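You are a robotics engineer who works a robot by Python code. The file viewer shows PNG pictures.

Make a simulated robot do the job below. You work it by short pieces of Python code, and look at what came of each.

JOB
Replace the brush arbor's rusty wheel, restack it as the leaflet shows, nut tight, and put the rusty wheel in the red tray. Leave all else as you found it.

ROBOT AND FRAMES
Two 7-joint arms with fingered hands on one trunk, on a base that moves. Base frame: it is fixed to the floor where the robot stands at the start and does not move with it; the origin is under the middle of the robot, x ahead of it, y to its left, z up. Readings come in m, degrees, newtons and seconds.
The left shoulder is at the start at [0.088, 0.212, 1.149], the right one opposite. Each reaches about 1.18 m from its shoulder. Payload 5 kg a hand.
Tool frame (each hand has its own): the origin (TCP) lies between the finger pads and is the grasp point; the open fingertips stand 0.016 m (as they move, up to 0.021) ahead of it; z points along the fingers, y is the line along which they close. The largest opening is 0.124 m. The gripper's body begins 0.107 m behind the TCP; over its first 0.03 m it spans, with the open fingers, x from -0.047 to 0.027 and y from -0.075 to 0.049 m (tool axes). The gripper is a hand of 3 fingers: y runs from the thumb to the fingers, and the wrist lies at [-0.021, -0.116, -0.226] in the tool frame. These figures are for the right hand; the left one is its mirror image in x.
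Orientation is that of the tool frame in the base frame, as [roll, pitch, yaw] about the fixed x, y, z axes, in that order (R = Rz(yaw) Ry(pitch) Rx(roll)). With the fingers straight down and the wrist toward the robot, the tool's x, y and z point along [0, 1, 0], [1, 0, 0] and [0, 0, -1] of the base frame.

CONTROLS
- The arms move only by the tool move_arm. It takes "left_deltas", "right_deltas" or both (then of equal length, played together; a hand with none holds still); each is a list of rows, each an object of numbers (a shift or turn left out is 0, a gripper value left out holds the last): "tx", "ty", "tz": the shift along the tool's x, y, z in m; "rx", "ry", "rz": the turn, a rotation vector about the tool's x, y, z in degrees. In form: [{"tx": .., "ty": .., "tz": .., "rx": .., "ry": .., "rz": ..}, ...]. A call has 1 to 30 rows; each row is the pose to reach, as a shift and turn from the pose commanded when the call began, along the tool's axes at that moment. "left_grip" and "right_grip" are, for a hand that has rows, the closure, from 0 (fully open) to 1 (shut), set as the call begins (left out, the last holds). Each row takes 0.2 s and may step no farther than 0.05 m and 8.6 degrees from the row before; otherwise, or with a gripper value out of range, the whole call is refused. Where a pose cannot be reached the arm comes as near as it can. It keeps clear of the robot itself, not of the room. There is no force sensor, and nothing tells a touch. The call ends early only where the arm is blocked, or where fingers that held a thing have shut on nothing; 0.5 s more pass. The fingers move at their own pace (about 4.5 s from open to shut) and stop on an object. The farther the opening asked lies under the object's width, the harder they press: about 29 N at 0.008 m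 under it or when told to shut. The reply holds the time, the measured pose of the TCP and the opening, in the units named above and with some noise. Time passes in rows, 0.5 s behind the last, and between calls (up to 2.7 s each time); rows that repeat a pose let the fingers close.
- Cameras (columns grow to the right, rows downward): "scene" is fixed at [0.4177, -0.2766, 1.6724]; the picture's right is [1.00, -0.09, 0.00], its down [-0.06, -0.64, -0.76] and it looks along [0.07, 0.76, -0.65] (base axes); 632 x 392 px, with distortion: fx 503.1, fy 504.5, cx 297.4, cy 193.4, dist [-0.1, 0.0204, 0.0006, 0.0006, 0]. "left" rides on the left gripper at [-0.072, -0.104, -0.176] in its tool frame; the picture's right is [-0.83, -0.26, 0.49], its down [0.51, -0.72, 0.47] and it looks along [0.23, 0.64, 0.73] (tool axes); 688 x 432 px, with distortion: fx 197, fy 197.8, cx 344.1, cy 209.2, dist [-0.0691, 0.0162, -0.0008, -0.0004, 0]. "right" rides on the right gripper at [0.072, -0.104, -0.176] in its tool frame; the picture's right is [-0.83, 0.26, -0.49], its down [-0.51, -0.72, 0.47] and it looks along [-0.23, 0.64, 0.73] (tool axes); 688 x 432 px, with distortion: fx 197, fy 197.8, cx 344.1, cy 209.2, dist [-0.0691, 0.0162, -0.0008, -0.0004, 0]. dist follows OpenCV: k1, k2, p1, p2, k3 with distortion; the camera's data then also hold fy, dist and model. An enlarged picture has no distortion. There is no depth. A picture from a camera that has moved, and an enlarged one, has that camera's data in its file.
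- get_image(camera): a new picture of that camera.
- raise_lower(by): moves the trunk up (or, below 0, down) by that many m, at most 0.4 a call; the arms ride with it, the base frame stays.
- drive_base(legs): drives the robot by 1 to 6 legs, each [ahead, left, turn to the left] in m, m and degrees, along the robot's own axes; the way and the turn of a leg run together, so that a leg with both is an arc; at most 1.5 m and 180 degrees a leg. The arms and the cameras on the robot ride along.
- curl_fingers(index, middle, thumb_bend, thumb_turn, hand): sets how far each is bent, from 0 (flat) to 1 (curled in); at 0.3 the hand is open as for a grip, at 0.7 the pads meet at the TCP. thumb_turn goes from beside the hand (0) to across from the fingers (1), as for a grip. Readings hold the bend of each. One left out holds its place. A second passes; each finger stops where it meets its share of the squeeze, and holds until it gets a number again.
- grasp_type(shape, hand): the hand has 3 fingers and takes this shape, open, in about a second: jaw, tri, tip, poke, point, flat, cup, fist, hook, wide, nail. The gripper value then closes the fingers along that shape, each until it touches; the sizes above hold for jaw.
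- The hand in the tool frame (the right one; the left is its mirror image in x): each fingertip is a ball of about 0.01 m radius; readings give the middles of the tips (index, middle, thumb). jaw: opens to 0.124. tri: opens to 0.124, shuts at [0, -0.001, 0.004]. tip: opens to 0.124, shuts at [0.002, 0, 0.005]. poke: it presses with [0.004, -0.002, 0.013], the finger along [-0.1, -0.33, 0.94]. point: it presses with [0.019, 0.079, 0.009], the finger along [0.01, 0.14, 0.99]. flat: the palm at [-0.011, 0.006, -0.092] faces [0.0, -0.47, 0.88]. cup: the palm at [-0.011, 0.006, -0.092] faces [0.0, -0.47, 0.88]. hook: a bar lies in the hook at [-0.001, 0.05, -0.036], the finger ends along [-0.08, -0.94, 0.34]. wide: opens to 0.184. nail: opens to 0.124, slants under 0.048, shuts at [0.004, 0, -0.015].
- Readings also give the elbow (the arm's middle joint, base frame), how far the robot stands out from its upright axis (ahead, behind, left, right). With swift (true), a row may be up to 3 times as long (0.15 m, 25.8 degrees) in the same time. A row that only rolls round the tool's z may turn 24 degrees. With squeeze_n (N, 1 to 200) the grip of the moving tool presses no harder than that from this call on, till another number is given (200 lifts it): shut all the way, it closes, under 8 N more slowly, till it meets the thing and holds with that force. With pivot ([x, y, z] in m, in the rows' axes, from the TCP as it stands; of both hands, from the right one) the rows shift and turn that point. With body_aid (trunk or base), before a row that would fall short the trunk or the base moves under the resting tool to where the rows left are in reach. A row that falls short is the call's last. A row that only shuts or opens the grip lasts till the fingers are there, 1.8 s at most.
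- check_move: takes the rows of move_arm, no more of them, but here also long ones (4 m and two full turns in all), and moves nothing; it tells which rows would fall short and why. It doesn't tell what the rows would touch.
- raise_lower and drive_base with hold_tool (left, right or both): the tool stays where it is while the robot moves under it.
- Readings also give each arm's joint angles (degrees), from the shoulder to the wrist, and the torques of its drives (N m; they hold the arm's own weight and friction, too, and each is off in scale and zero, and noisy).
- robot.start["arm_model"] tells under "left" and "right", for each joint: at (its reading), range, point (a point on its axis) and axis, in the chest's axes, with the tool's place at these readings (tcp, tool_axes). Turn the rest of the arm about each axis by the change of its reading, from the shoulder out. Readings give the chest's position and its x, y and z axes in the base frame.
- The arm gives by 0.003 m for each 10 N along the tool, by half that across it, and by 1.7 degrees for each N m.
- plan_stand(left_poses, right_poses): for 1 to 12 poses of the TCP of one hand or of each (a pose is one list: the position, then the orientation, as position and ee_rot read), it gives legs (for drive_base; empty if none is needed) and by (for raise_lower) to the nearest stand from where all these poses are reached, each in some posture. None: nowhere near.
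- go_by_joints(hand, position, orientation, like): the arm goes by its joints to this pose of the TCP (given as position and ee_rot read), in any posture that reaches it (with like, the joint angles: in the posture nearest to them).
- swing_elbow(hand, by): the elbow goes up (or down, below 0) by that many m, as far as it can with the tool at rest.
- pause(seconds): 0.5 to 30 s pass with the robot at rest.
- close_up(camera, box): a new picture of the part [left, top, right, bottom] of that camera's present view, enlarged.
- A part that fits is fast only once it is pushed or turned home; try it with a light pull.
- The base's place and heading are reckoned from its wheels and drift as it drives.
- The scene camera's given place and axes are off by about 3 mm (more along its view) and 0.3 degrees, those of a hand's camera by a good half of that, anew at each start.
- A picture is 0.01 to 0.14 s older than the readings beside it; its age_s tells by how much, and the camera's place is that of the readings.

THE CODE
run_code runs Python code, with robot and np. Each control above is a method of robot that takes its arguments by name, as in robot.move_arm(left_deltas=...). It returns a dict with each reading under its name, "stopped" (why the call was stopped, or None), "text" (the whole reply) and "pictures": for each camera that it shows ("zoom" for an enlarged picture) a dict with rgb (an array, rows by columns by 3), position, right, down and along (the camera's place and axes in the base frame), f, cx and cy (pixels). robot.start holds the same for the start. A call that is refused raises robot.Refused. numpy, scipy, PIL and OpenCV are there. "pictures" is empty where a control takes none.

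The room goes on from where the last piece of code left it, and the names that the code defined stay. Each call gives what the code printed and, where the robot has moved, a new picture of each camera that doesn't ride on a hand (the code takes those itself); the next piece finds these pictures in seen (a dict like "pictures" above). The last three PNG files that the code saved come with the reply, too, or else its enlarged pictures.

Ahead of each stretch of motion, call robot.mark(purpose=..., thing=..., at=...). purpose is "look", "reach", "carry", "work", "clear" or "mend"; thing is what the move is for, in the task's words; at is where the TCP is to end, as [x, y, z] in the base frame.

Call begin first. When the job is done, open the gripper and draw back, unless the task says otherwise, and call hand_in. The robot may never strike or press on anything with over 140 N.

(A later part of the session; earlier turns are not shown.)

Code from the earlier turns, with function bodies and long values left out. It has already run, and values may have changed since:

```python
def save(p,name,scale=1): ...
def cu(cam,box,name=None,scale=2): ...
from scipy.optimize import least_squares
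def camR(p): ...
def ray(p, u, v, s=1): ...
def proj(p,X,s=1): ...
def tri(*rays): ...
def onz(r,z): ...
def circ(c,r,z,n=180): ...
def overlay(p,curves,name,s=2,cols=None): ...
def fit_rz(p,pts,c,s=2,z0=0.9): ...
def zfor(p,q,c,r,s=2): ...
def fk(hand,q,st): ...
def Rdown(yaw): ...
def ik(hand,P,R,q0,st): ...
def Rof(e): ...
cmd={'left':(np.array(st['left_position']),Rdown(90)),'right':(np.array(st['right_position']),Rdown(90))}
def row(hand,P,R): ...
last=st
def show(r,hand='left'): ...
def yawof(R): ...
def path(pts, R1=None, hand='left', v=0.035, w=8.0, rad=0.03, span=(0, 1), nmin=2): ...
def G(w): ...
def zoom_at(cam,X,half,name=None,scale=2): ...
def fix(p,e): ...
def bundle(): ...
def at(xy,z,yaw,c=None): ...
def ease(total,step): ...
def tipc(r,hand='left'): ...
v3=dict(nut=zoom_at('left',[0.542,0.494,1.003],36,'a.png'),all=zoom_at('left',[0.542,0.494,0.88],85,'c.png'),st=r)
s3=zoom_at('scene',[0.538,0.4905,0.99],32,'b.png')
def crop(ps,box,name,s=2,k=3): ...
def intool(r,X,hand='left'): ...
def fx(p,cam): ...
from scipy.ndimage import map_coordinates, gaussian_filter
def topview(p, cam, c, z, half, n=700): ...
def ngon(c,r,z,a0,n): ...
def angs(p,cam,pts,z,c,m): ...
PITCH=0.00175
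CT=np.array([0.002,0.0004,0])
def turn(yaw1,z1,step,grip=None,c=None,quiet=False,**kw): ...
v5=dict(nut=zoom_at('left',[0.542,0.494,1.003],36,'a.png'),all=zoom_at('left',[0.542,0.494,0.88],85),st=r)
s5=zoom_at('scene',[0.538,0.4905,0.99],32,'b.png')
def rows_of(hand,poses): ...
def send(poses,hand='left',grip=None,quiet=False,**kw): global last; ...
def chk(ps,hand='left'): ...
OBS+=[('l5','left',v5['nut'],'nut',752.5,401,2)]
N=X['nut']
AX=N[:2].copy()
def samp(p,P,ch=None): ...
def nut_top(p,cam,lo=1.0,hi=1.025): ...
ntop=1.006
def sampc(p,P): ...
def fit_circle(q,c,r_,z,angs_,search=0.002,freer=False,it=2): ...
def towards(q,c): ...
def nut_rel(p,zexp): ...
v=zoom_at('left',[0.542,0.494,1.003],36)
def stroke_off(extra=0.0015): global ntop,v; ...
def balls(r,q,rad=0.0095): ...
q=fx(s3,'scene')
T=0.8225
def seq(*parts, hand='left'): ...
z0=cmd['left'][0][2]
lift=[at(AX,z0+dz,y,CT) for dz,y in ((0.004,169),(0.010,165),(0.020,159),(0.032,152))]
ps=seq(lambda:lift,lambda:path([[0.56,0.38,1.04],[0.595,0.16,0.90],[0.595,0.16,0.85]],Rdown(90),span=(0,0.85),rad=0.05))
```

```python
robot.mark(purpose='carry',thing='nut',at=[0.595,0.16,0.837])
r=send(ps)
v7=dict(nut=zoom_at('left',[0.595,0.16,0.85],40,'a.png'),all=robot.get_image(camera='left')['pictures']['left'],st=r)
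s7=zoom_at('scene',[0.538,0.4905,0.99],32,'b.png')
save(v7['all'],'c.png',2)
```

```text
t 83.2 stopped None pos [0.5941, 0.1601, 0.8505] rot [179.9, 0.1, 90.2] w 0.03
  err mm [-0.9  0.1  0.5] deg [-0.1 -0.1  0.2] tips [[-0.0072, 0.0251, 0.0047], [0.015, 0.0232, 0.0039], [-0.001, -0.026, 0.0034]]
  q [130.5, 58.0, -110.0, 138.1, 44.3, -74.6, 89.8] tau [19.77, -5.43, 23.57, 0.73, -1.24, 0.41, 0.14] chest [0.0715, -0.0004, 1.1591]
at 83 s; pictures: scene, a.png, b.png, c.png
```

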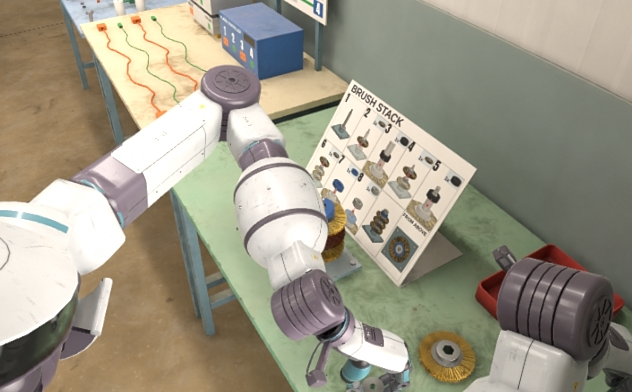

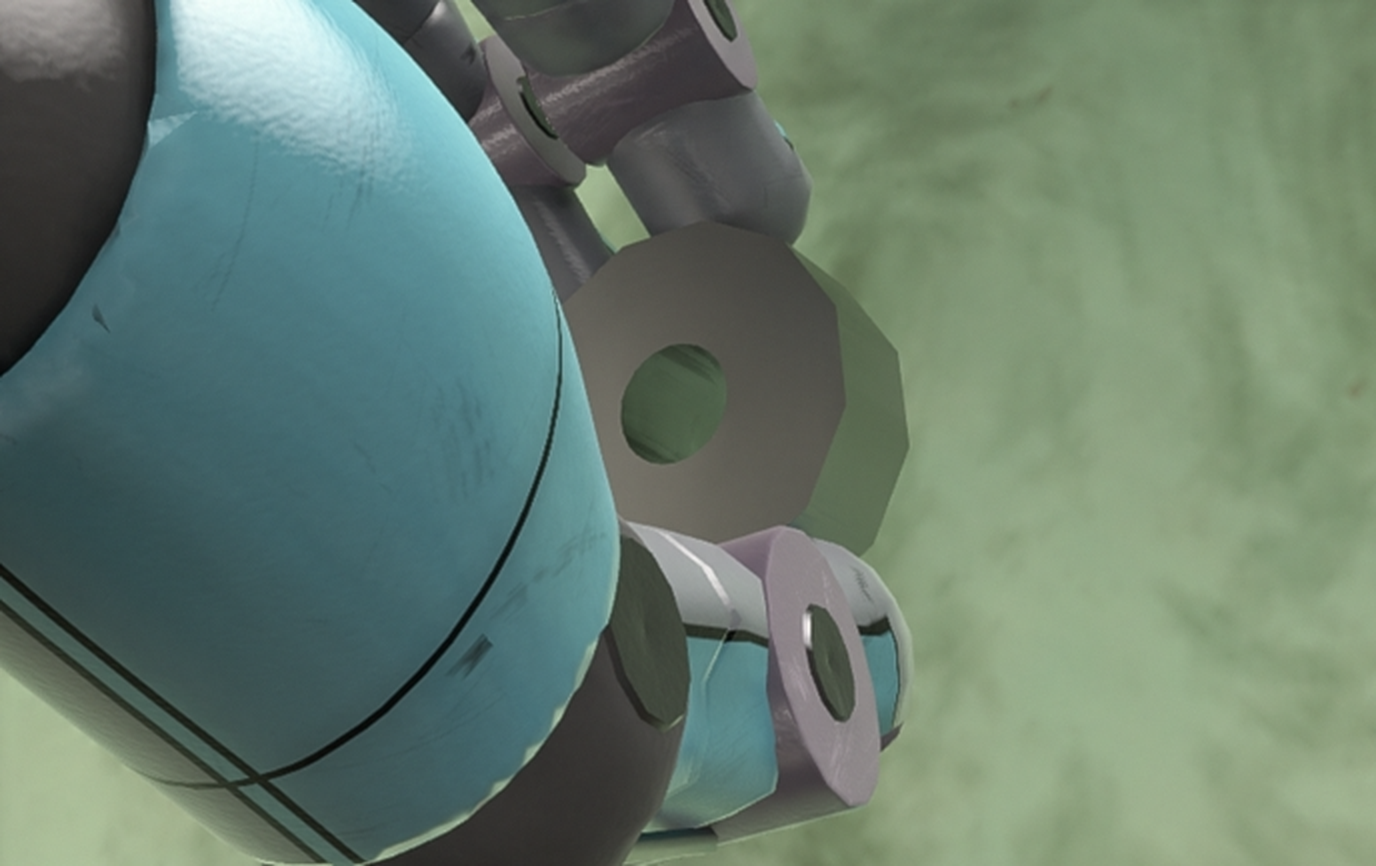

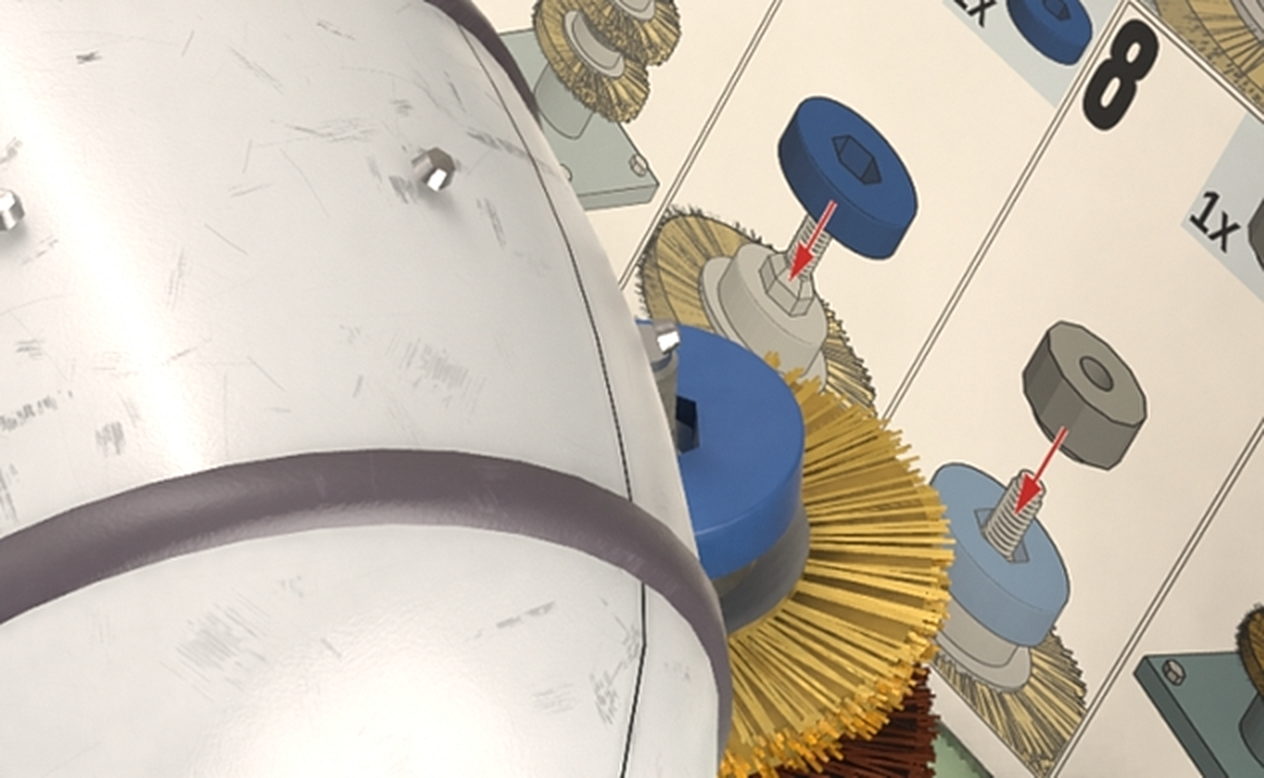

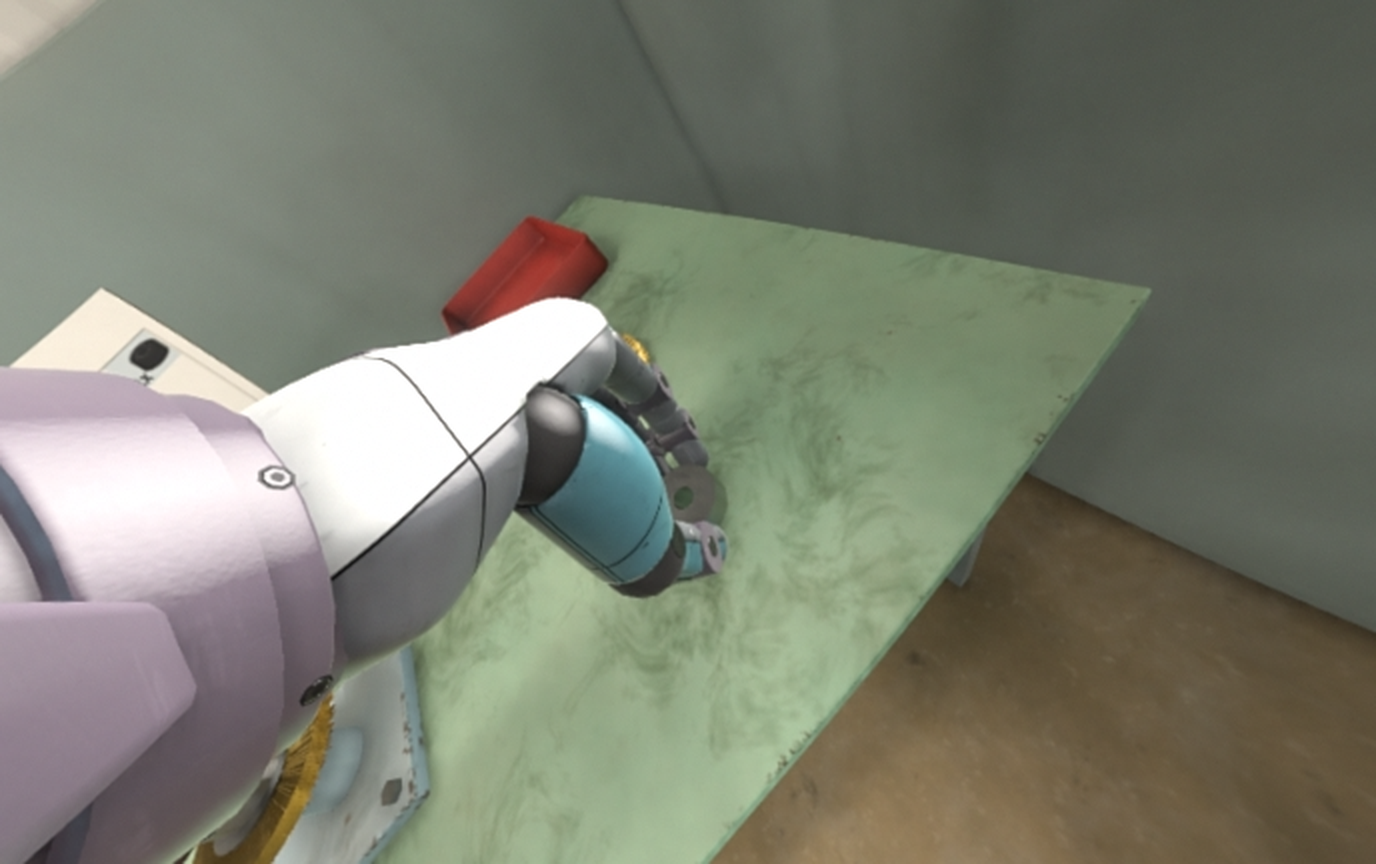

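```python
def arm_clear(r):
    pts=fk('left',r['left_joint angles'],r)[2]; e,w=pts[3],pts[5]
    S_=e+np.linspace(0,1,30)[:,None]*(w-e); A=np.r_[[N],circ(N,0.056,0.96,24)]
    return e.round(2),w.round(2),round(np.linalg.norm(S_[:,None]-A[None],axis=2).min(),3)
print(arm_clear(r))
assert arm_clear(r)[2]>0.12
r=send(path([[0.595,0.16,0.8362]],v=0.012))
v8=dict(nut=zoom_at('left',[0.595,0.16,0.837],40),st=r)
P,R=at(AX,1.035,90,CT)
robot.mark(purpose='clear',thing='nut',at=[0.595,0.16,0.8362])
r=send([cmd['left']],grip=G(0.06))
v9=dict(nut=zoom_at('left',[0.595,0.16,0.837],40,'c.png'),st=r)
robot.mark(purpose='reach',thing='blue flange',at=P.tolist())
ps=path([[0.595,0.16,0.90],[0.555,0.39,1.05],P],R,rad=0.05,v=0.04); chk(ps)
r=send(ps,grip=G(0.076))
v10=dict(nut=zoom_at('left',[0.542,0.497,0.99],36,'a.png'),st=r)
s10=zoom_at('scene',[0.538,0.4905,0.99],32,'b.png')
```

```text
(array([0.37, 0.6 , 1.17]), array([0.48, 0.18, 1.08]), np.float64(0.194))
t 84.2 stopped None pos [0.5947, 0.1596, 0.837] rot [179.8, 0.1, 90.3] w 0.03
  err mm [-0.3 -0.4  0.8] deg [-0.1 -0.2  0.3] tips [[-0.0072, 0.0251, 0.0047], [0.015, 0.0232, 0.0039], [-0.001, -0.026, 0.0034]]
  q [128.9, 57.8, -110.4, 137.7, 42.3, -74.2, 90.4] tau [19.34, -4.22, 22.54, 1.5, -1.26, 0.44, 0.22] chest [0.0714, -0.0003, 1.1591]
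t 85.8 stopped None pos [0.5947, 0.1598, 0.8369] rot [179.8, 0.1, 90.3] w 0.0577
  err mm [-0.3 -0.2  0.7] deg [-0.1 -0.2  0.3] tips [[-0.0082, 0.0407, 0.0052], [0.0159, 0.0392, 0.0062], [0.0, -0.0407, 0.0034]]
  q [128.8, 57.8, -110.4, 137.7, 42.2, -74.2, 90.4] tau [18.31, -4.49, 22.01, 1.79, -0.94, 0.39, 0.03] chest [0.0713, -0.0003, 1.1591]
every row is in reach
t 88.9 stopped None pos [0.5387, 0.4951, 1.0361] rot [179.8, 0.2, 90.2] w 0.0747
  err mm [-3.6  0.3  1.1] deg [-0.2 -0.2  0.2] tips [[-0.0087, 0.0476, 0.0053], [0.0158, 0.048, 0.005], [0.0009, -0.049, 0.0037]]
  q [146.9, 100.9, -94.8, 128.3, 80.7, -74.5, 28.8] tau [6.68, -16.99, 23.94, -0.67, -0.3, 1.69, 0.1] chest [0.0713, -0.0004, 1.1595]
at 89 s; pictures: scene, c.png, a.png, b.png
```

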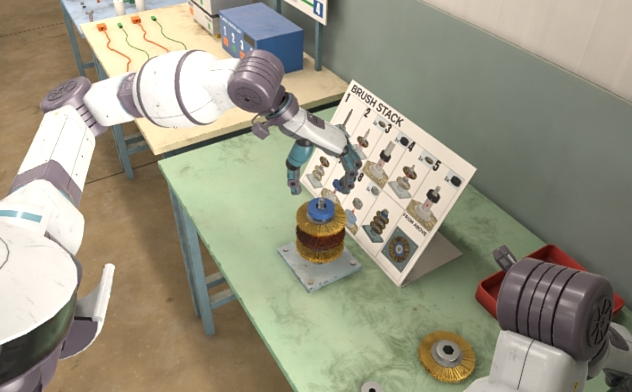

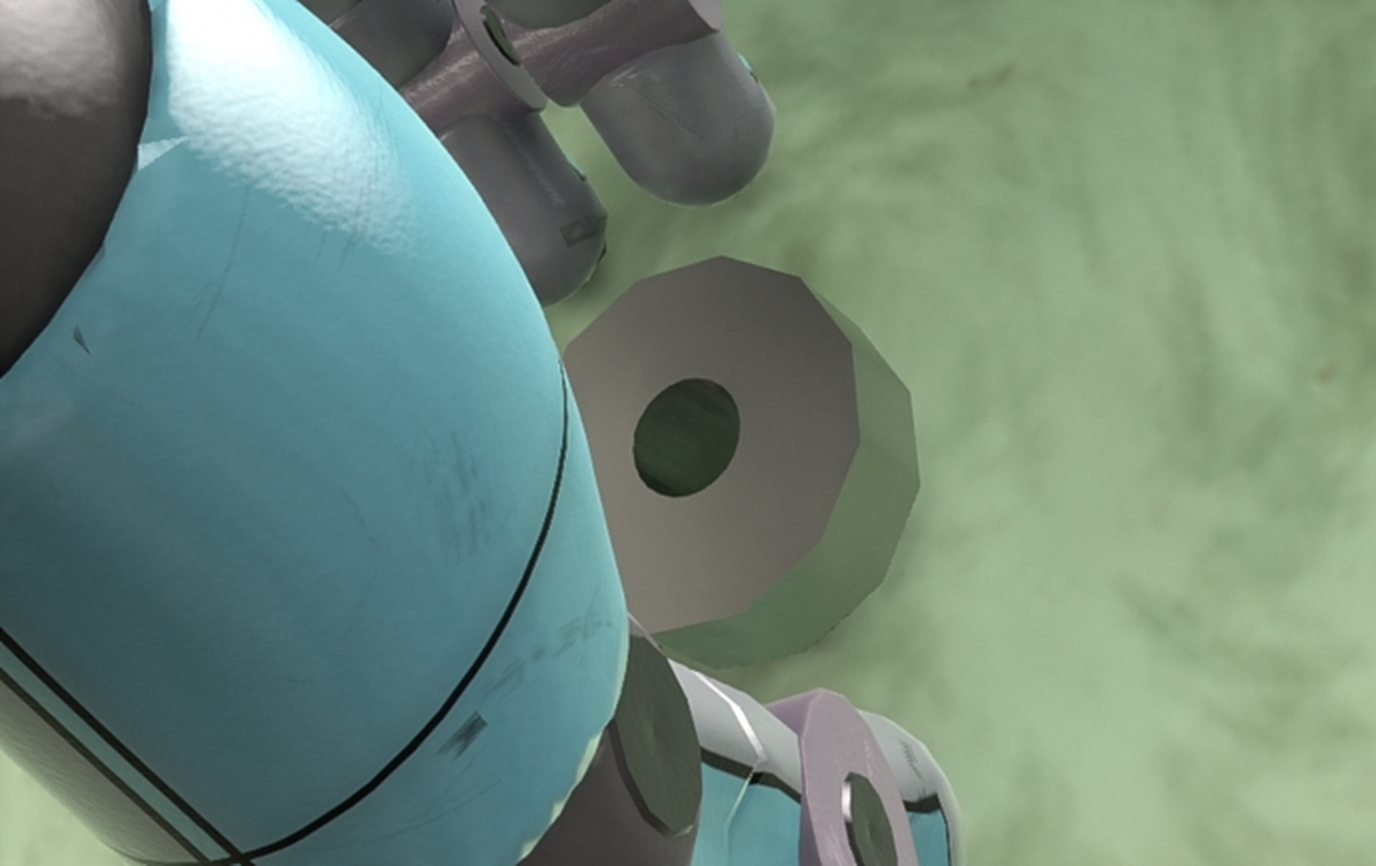

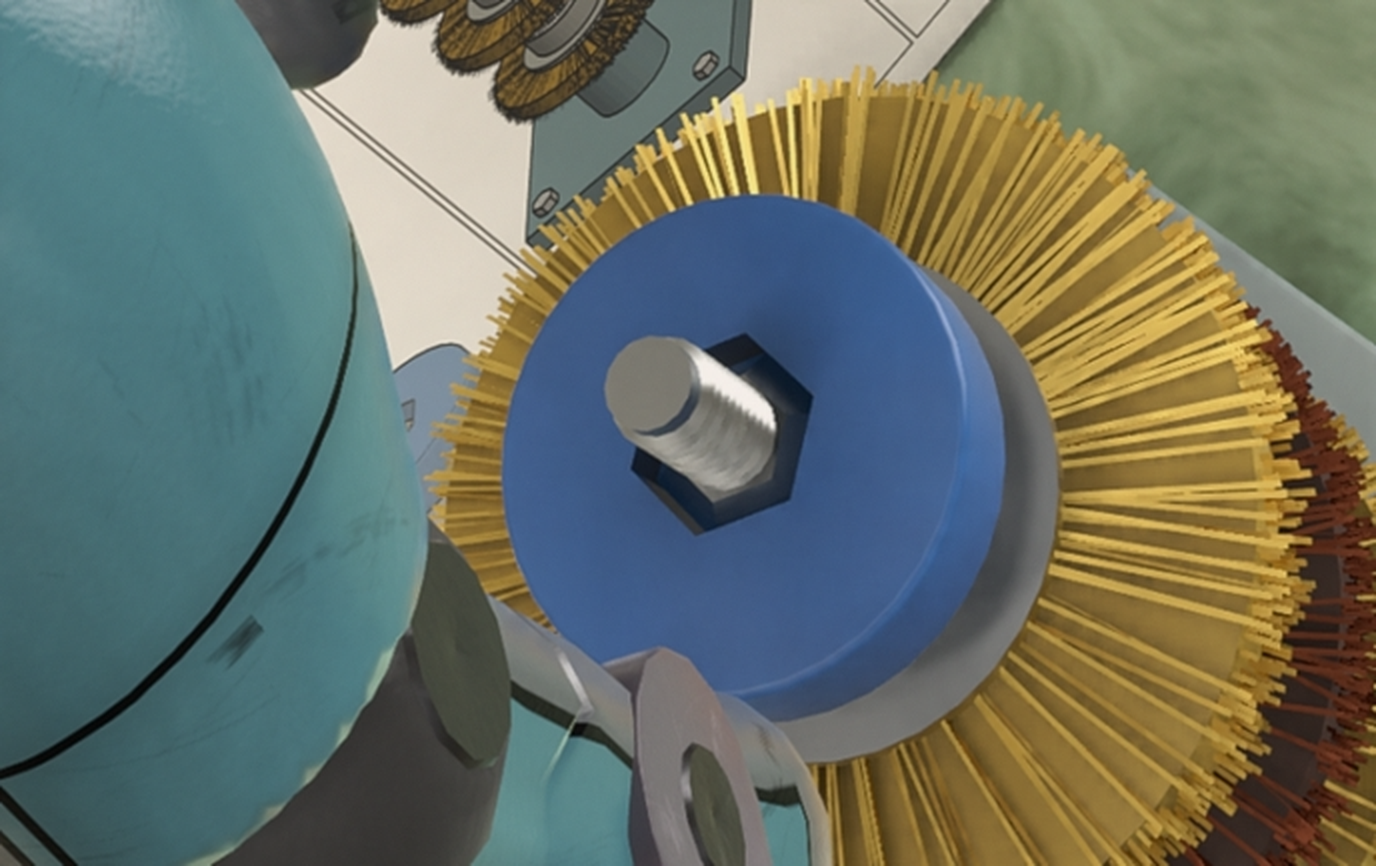

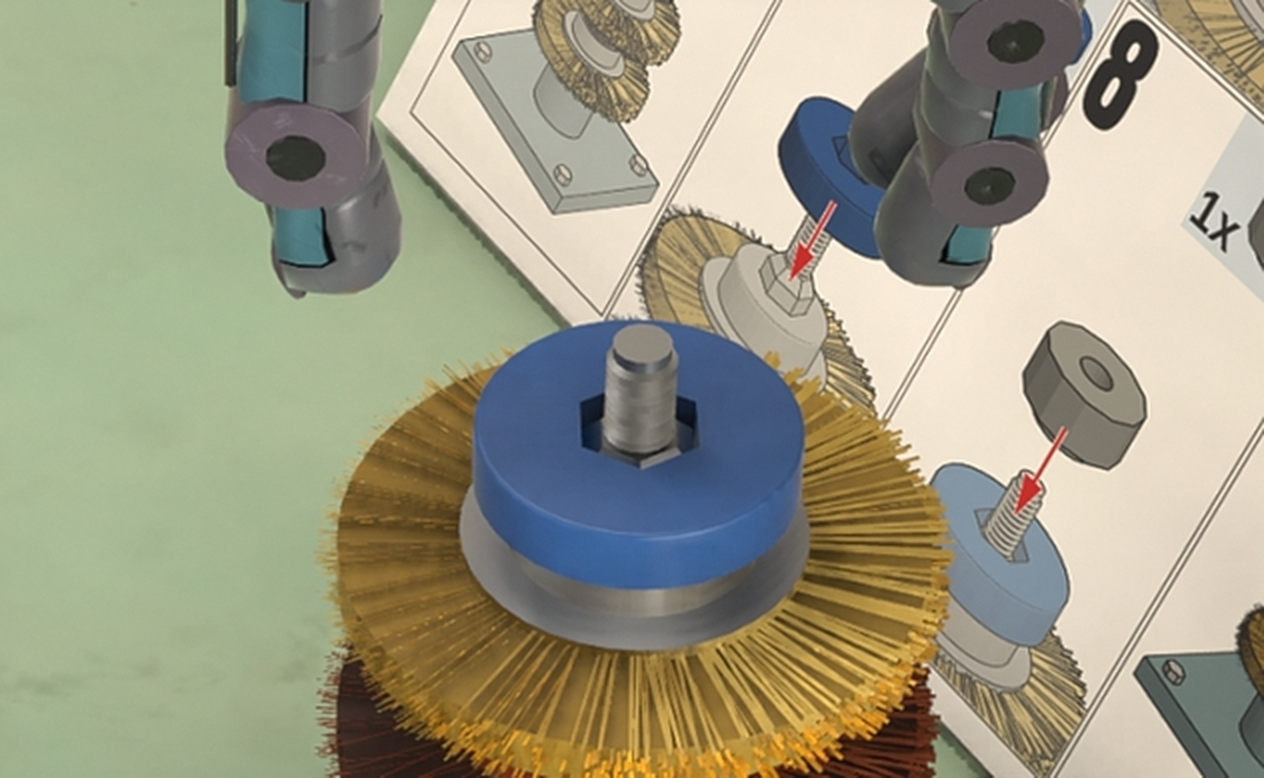

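```python
def fit_hex(q,c,z,a0=None,ap=0.0098,search=0.002,sides=range(6),freeap=False):
    # a0: corner angle in degrees
    c=np.array(c[:2],float)
    def frame(a0):
        an=np.radians(a0+30+60*np.array(list(sides))); n=np.repeat(np.c_[np.cos(an),np.sin(an)],9,0); t=np.tile(np.linspace(-0.0044,0.0044,9),len(an))
        return n,np.c_[-n[:,1],n[:,0]]*t[:,None]
    if a0 is None:
        best=None; g=np.arange(-search,search+1e-9,0.0004); D=np.array([(x,y) for x in g for y in g])
        for a in range(0,60,3):
            n,t=frame(a); f=lambda r_: sampc(q,np.c_[((c+D)[:,None]+(n*r_+t)[None]).reshape(-1,2),np.full(len(D)*len(n),z)]).reshape(len(D),len(n),3)
            sc=np.sqrt(np.linalg.norm(f(ap+0.0004)-f(ap-0.0004),axis=2)).mean(1); k=sc.argmax()
            if best is None or sc[k]>best[0]: best=(sc[k],a,c+D[k])
        _,a0,c=best; search=0.0008
    for _ in range(2):
        n,t=frame(a0); ds=np.arange(-search,search+1e-9,0.00005)
        P=(c+t[:,None]+n[:,None]*(ap+ds)[None,:,None]).reshape(-1,2)
        I=sampc(q,np.c_[P,np.full(len(P),z)]).reshape(len(n),len(ds),3)
        g=np.linalg.norm(gaussian_filter(I,(0,3,0),order=(0,1,0),mode='nearest'),axis=2)
        pts=c+t+n*(ap+ds[g.argmax(1)])[:,None]
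        f=lambda x:(((pts-x[:2])*frame(x[2])[0]).sum(1)-(x[3] if freeap else ap))*1000
        o=least_squares(f,np.r_[c,a0,ap],loss='soft_l1',f_scale=0.1,x_scale=[.001,.001,5,.001]); o=least_squares(f,o.x,loss='cauchy',f_scale=0.1,x_scale=[.001,.001,5,.001]); c,a0=o.x[:2],o.x[2]
        if freeap: ap=o.x[3]
        search=0.0005
    return c,round(float(a0%60),1),round(float(ap),5),round(float((np.abs(o.fun)<0.15).mean()),2)
for p,cam in ((v10['nut'],'left'),(s10,'scene')):
    q=fx(p,cam); a=towards(q,N)
    c=onz(ray(q,*((651,386) if cam=='left' else (642,344)),2),N[2])
    print(cam,'stud',fit_circle(q,c,0.005,N[2],a+np.arange(60,300,6),search=0.0008,freer=True))
    print('  hex',fit_hex(q,c,0.985,freeap=True))
    print('  rim',fit_circle(q,c,0.0272,0.985,a+np.arange(100,260,4),freer=True))
q=fx(v9['nut'],'left'); print('nut on table',fit_circle(q,onz(ray(q,687,437,2),T+0.014),0.00625,T+0.014,np.arange(0,360,8),freer=True))
q=fx(v8['nut'],'left'); print('nut held',fit_circle(q,[0.595,0.162],0.00625,T+0.018,np.arange(0,360,8),freer=True))
p=robot.get_image(camera='left')['pictures']['left']; print(p['position'],v10['nut']['position'])
z=zoom_at('left',[0.542,0.497,0.99],36); q=fx(z,'left'); print(fit_hex(q,N,0.985,search=0.004))
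```

```text
left stud (array([0.5422, 0.4976]), 0.00525, 0.85)
  hex (array([0.5425, 0.4978]), 24.3, 0.00981, 0.81)
  rim (array([0.5421, 0.4976]), 0.0277, 1.0)
scene stud (array([0.5427, 0.4967]), 0.00495, 0.97)
  hex (array([0.5426, 0.4967]), 24.8, 0.00984, 0.81)
  rim (array([0.5425, 0.4963]), 0.0277, 0.88)
nut on table (array([0.5956, 0.1638]), 0.00636, 1.0)
nut held (array([0.5941, 0.1632]), 0.00624, 1.0)
[0.4359 0.4238 1.2108] [0.4359 0.4238 1.2108]
(array([0.5425, 0.4978]), 24.2, 0.0098, 0.87)
at 89 s; pictures: 128_zoom.png
```

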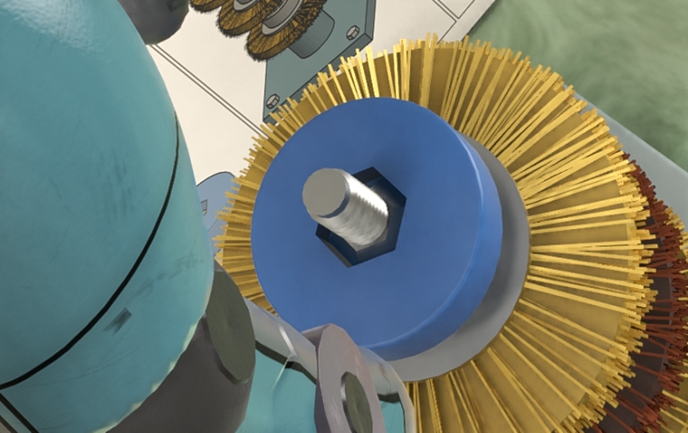

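```python
sn=cu('scene',[340,360,404,392],'a.png')
qs=fx(sn,'scene'); ql=fx(v9['nut'],'left')
z=T+0.014
cl=fit_circle(ql,[0.5956,0.1638],0.00625,z,np.arange(0,360,8),freer=True)[0]
print(proj(qs,np.r_[cl,z],2))
for dz in (0,0.002,0.004):
    print(dz,angs(v9['nut'],'left',[(722,255),(803,278),(852,346),(859,441),(820,542),(746,611),(635,282)],z+dz,onz(ray(ql,687,437.5,2),z+dz),30))
```

```text
9.64 times; it has an f, cx and cy of its own
[[639.7927 679.7612]]
0 (array([0.0203, 0.0203, 0.0201, 0.0199, 0.0201, 0.0201, 0.0203]), array([ 0.7699, 29.795 ,  0.3453,  0.9422,  0.6283,  2.2128,  1.9375]))
0.002 (array([0.0201, 0.0201, 0.0199, 0.0197, 0.0199, 0.0199, 0.0201]), array([ 0.7699, 29.795 ,  0.3453,  0.9422,  0.6283,  2.2128,  1.9375]))
0.004 (array([0.0198, 0.0199, 0.0196, 0.0195, 0.0196, 0.0197, 0.0199]), array([ 0.7699, 29.795 ,  0.3453,  0.9422,  0.6283,  2.2128,  1.9375]))
at 89 s; pictures: a.png
```

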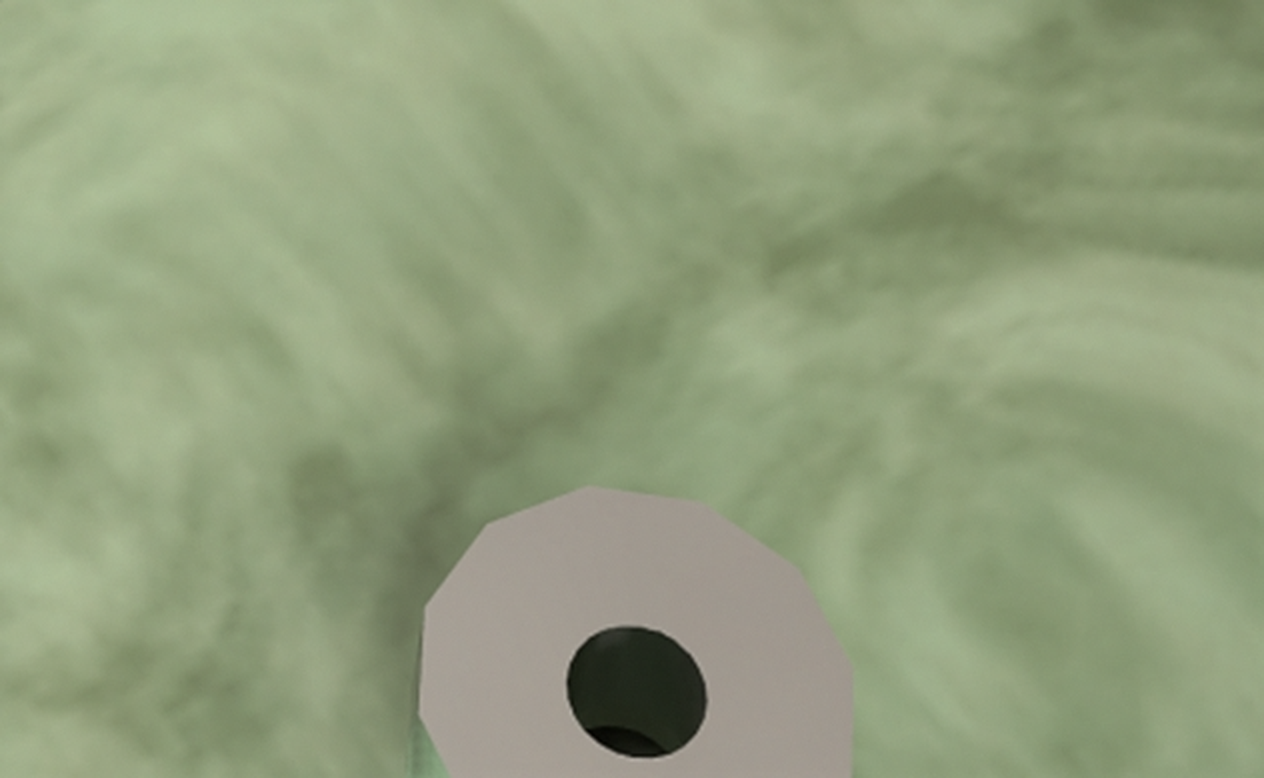

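```python
OBS+=[('l9','left',v9['nut'],'pnut',686.8,437.3,2),('s','scene',sn,'pnut',636.5,691.5,2),('l10','left',v10['nut'],'nut',651,385,2)]
X=bundle(); N=X['nut']; AX=N[:2].copy()
P,R=at(AX,0.9858,90,CT)
robot.mark(purpose='reach',thing='blue flange',at=P.tolist())
r=send(path([P],R,v=0.02))
v11=dict(nut=zoom_at('left',[0.542,0.497,0.985],40,'a.png'),st=r)
s11=zoom_at('scene',[0.538,0.4905,0.99],32,'b.png')
h=fit_hex(fx(v11['nut'],'left'),N,0.985); print(h,intool(r,np.r_[h[0],0.985]))
```

```text
scene [2.1 0.3 9.5] [0.28 0.11 0.08] sd [2.1 2.4 1.8]
left [-2.1  0.7 -0.5] [-0.09  0.07 -0.03] sd [1.  0.9 1.5]
right [0.1 0.4 0. ] [-0.02  0.01 -0.02] sd [1.6 1.3 2. ]
bA [0.4698 0.5243 0.8399] [0.3 0.3 2.2]
bB [0.5153 0.4247 0.8389] [0.3 0.3 2.1]
bD [0.5697 0.5696 0.8393] [0.3 0.3 2.3]
cA [0.4505 0.5309 0.8331] [0.3 0.3 2.2]
hex [0.7523 0.2249 0.8467] [0.8 0.5 2.1]
lb [0.6854 0.4775 0.8581] [0.4 0.4 2.2]
lc [0.7101 0.4573 0.882 ] [0.5 0.5 2.2]
leaf [0.7026 0.3994 0.8257] [0.6 0.4 2.2]
nut [0.5426 0.4969 1.0034] [0.2 0.2 2. ]
pnut [0.5947 0.163  0.838 ] [1.1 1.  3.1]
max res 1.1150911612760221
t 90.3 stopped None pos [0.5396, 0.496, 0.9854] rot [179.8, 0.1, 90.3] w 0.0747
  err mm [-2.6  1.1 -0.4] deg [-0.1 -0.2  0.3] tips [[-0.0087, 0.0476, 0.0053], [0.0158, 0.048, 0.005], [0.0009, -0.049, 0.0037]]
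  q [142.4, 102.5, -97.6, 129.6, 76.4, -68.5, 29.7] tau [6.06, -14.57, 22.72, -0.55, -0.38, 1.67, 0.12] chest [0.0711, -0.0002, 1.1595]
(array([0.543 , 0.4974]), 24.2, 0.0098, 0.8) [0.0014 0.0034 0.0004]
at 90 s; pictures: scene, a.png, b.png
```

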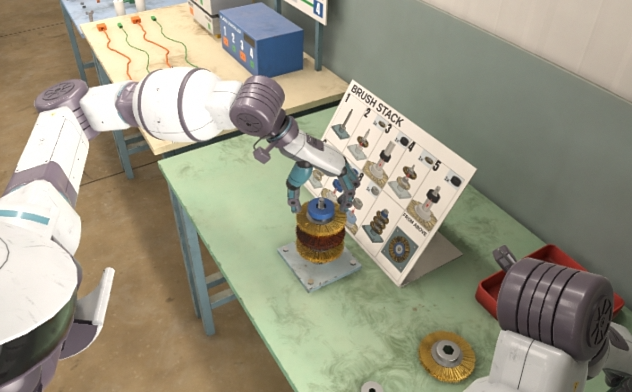

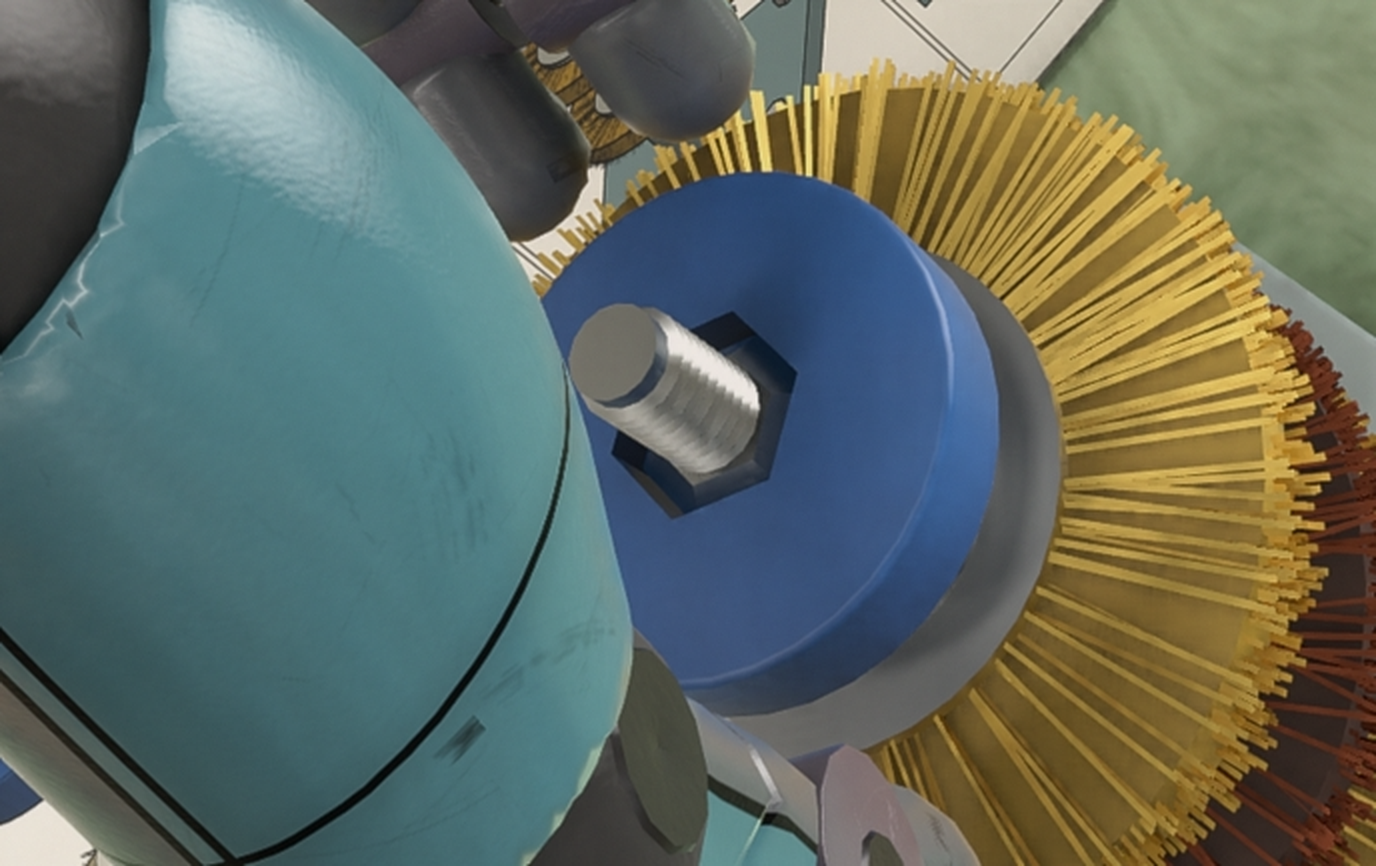

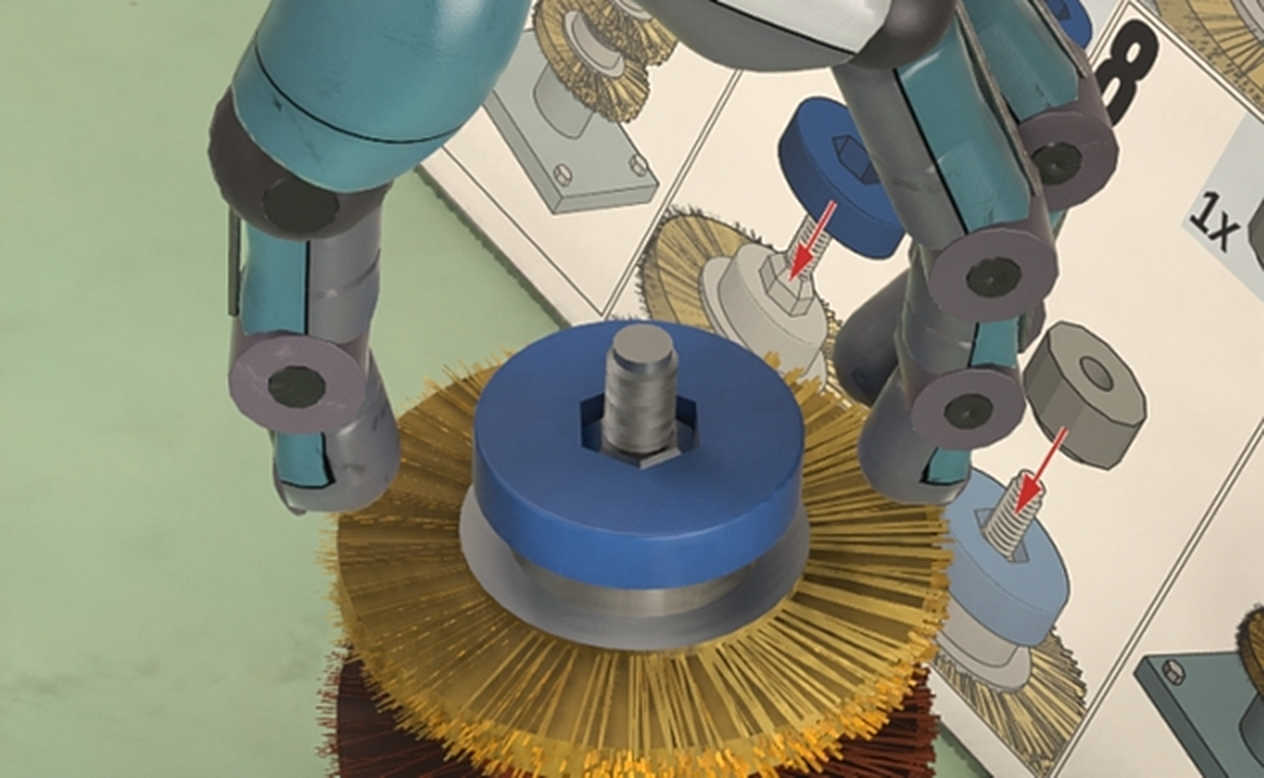

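```python
T=0.8243
OFF=np.array([0.0026,-0.0006,0.0])
P,R=at(AX,0.9866,90,CT); P=P+OFF
r=send([(P,R)]*4,grip=1,squeeze_n=12)
v12=dict(nut=zoom_at('left',[0.542,0.497,0.985],40,'a.png'),st=r)
s12=zoom_at('scene',[0.538,0.4905,0.99],32,'b.png')
h=fit_hex(fx(v12['nut'],'left'),N,0.985); print(h,intool(r,np.r_[h[0],0.985]))
```

```text
t 91.6 stopped None pos [0.5435, 0.4957, 0.9882] rot [179.8, 0.1, 90.2] w 0.0494
  err mm [-1.3  1.4  1.6] deg [-0.1 -0.2  0.2] tips [[-0.0081, 0.033, 0.0052], [0.016, 0.0303, 0.0057], [0.0001, -0.0404, 0.0038]]
  q [142.3, 102.0, -97.4, 129.3, 76.4, -68.5, 29.9] tau [6.4, -14.76, 23.02, 0.18, -0.29, 1.33, 0.14] chest [0.0714, -0.0003, 1.1595]
(array([0.5425, 0.4972]), 24.4, 0.0098, 0.83) [ 0.0015 -0.001   0.0032]
at 92 s; pictures: scene, a.png, b.png
```

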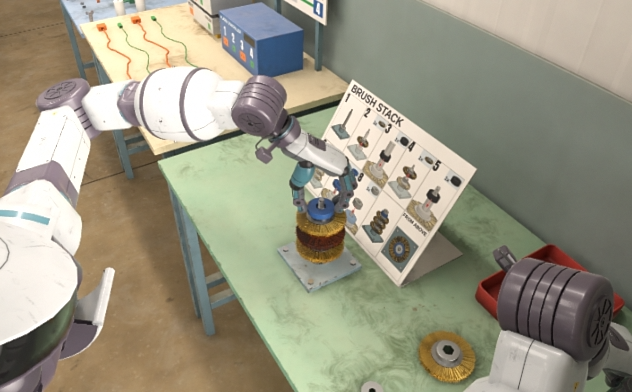

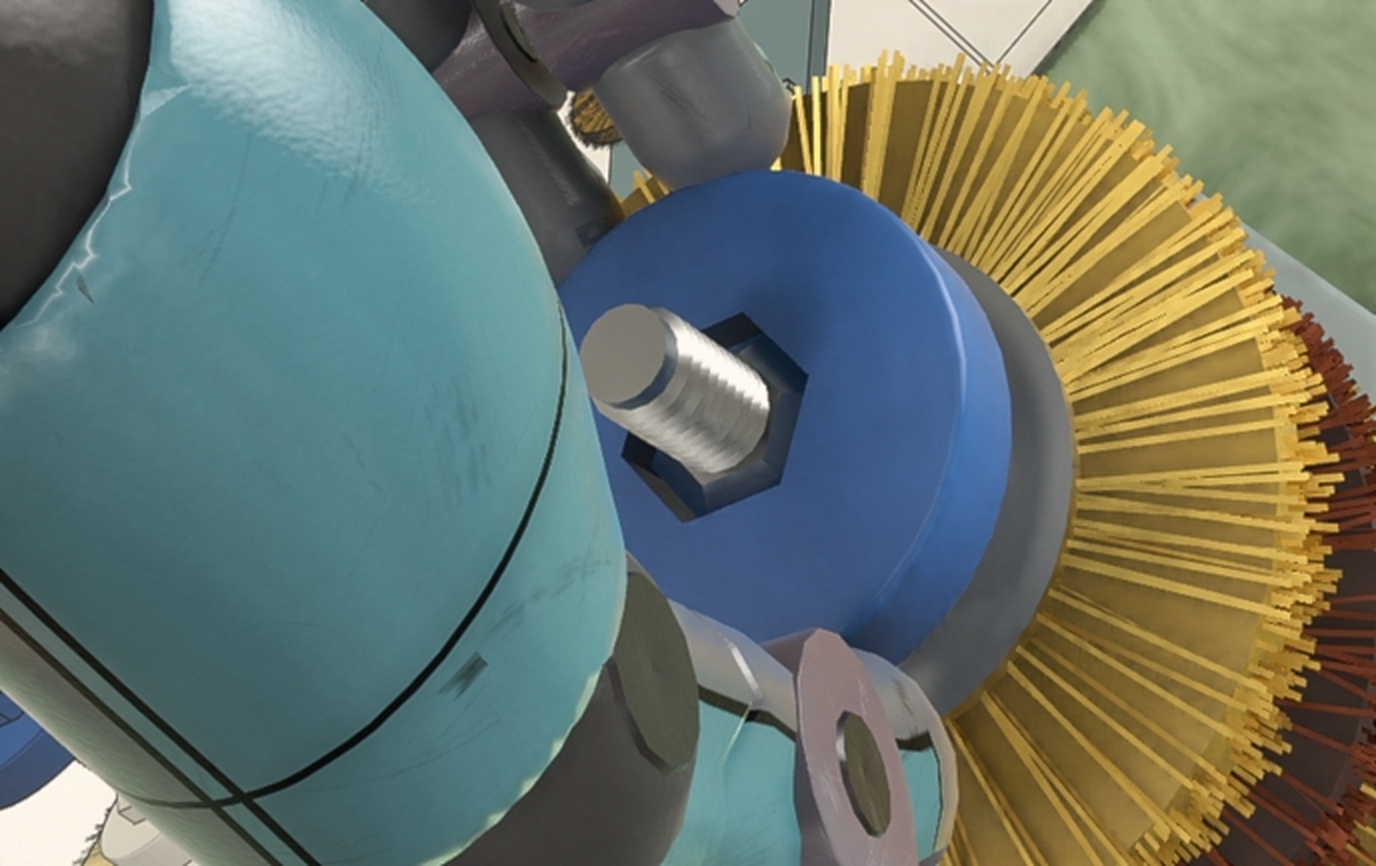

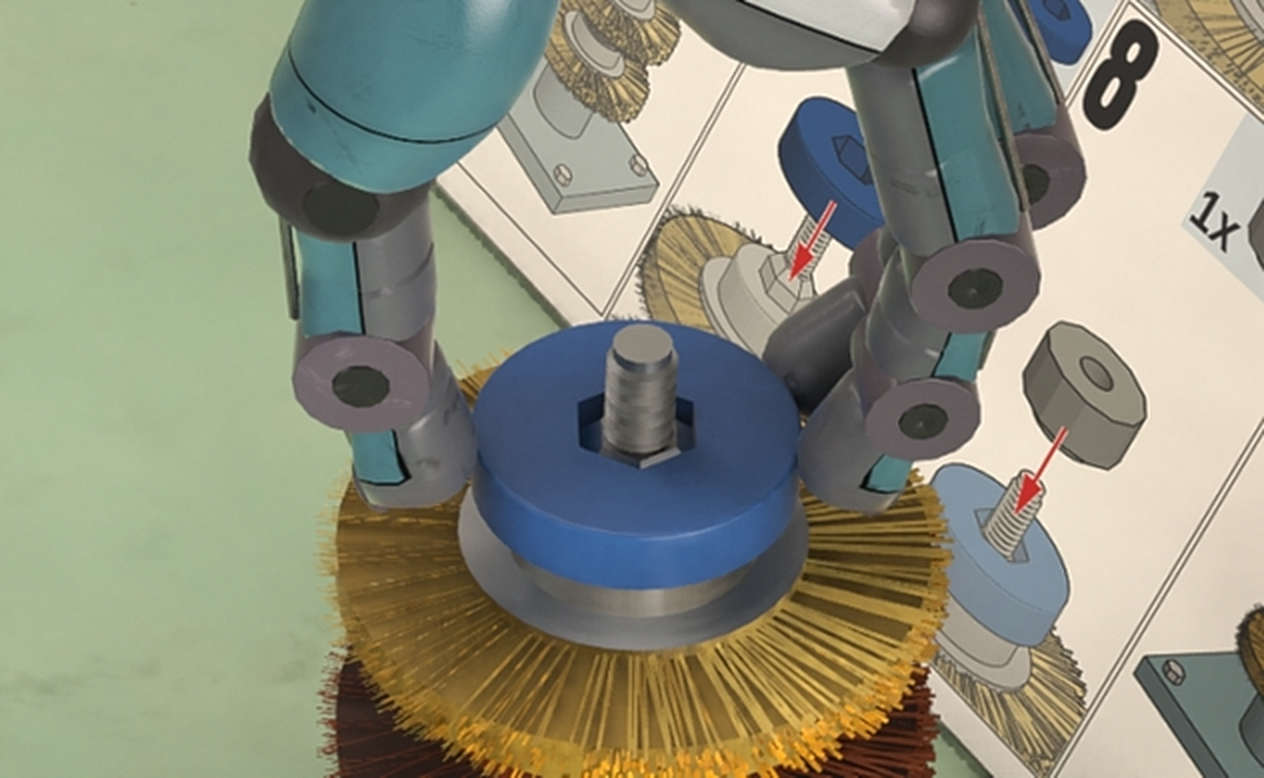

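```python
robot.mark(purpose='carry',thing='blue flange',at=[0.56,0.245,0.838])
P,R=cmd['left']
r=send(path([P+[0,0,0.022]],v=0.01))
v13=dict(nut=zoom_at('left',[0.542,0.497,1.005],40,'a.png'),st=r)
s13=zoom_at('scene',[0.538,0.4905,0.99],32,'b.png')
def hex2(pl,ps_,c,z,search=0.003):
    ql,qs=fx(pl,'left'),fx(ps_,'scene'); a=fit_hex(ql,c,z,search=search); b=fit_hex(qs,c,z,search=search)
    u=lambda q,h:(q['position'],(np.r_[h[0],z]-q['position'])/np.linalg.norm(np.r_[h[0],z]-q['position']))
    Xh,e=tri(u(ql,a),u(qs,b)); print(' hand',a,'scene',b,'->',Xh,e); return Xh,a,b
H=hex2(v13['nut'],s13,N,1.007); print(intool(r,H[0]))
```

```text
t 92.9 stopped None pos [0.5448, 0.4957, 1.0089] rot [179.8, 0.1, 90.3] w 0.0468
  err mm [0.  1.4 0.3] deg [-0.1 -0.2  0.3] tips [[-0.0092, 0.033, 0.0044], [0.0159, 0.031, 0.0044], [0.0006, -0.0366, 0.0048]]
  q [145.1, 101.2, -96.9, 128.6, 78.3, -71.3, 29.4] tau [6.25, -15.99, 25.29, -0.72, -0.47, 1.86, -0.02] chest [0.0714, -0.0003, 1.1592]
 hand (array([0.5447, 0.4975]), 24.8, 0.0098, 0.91) scene (array([0.5439, 0.4973]), 25.3, 0.0098, 0.78) -> [0.5442 0.4972 1.0073] [0.0003, 0.0003]
[ 0.0015 -0.0006  0.0016]
at 93 s; pictures: scene, a.png, b.png
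```

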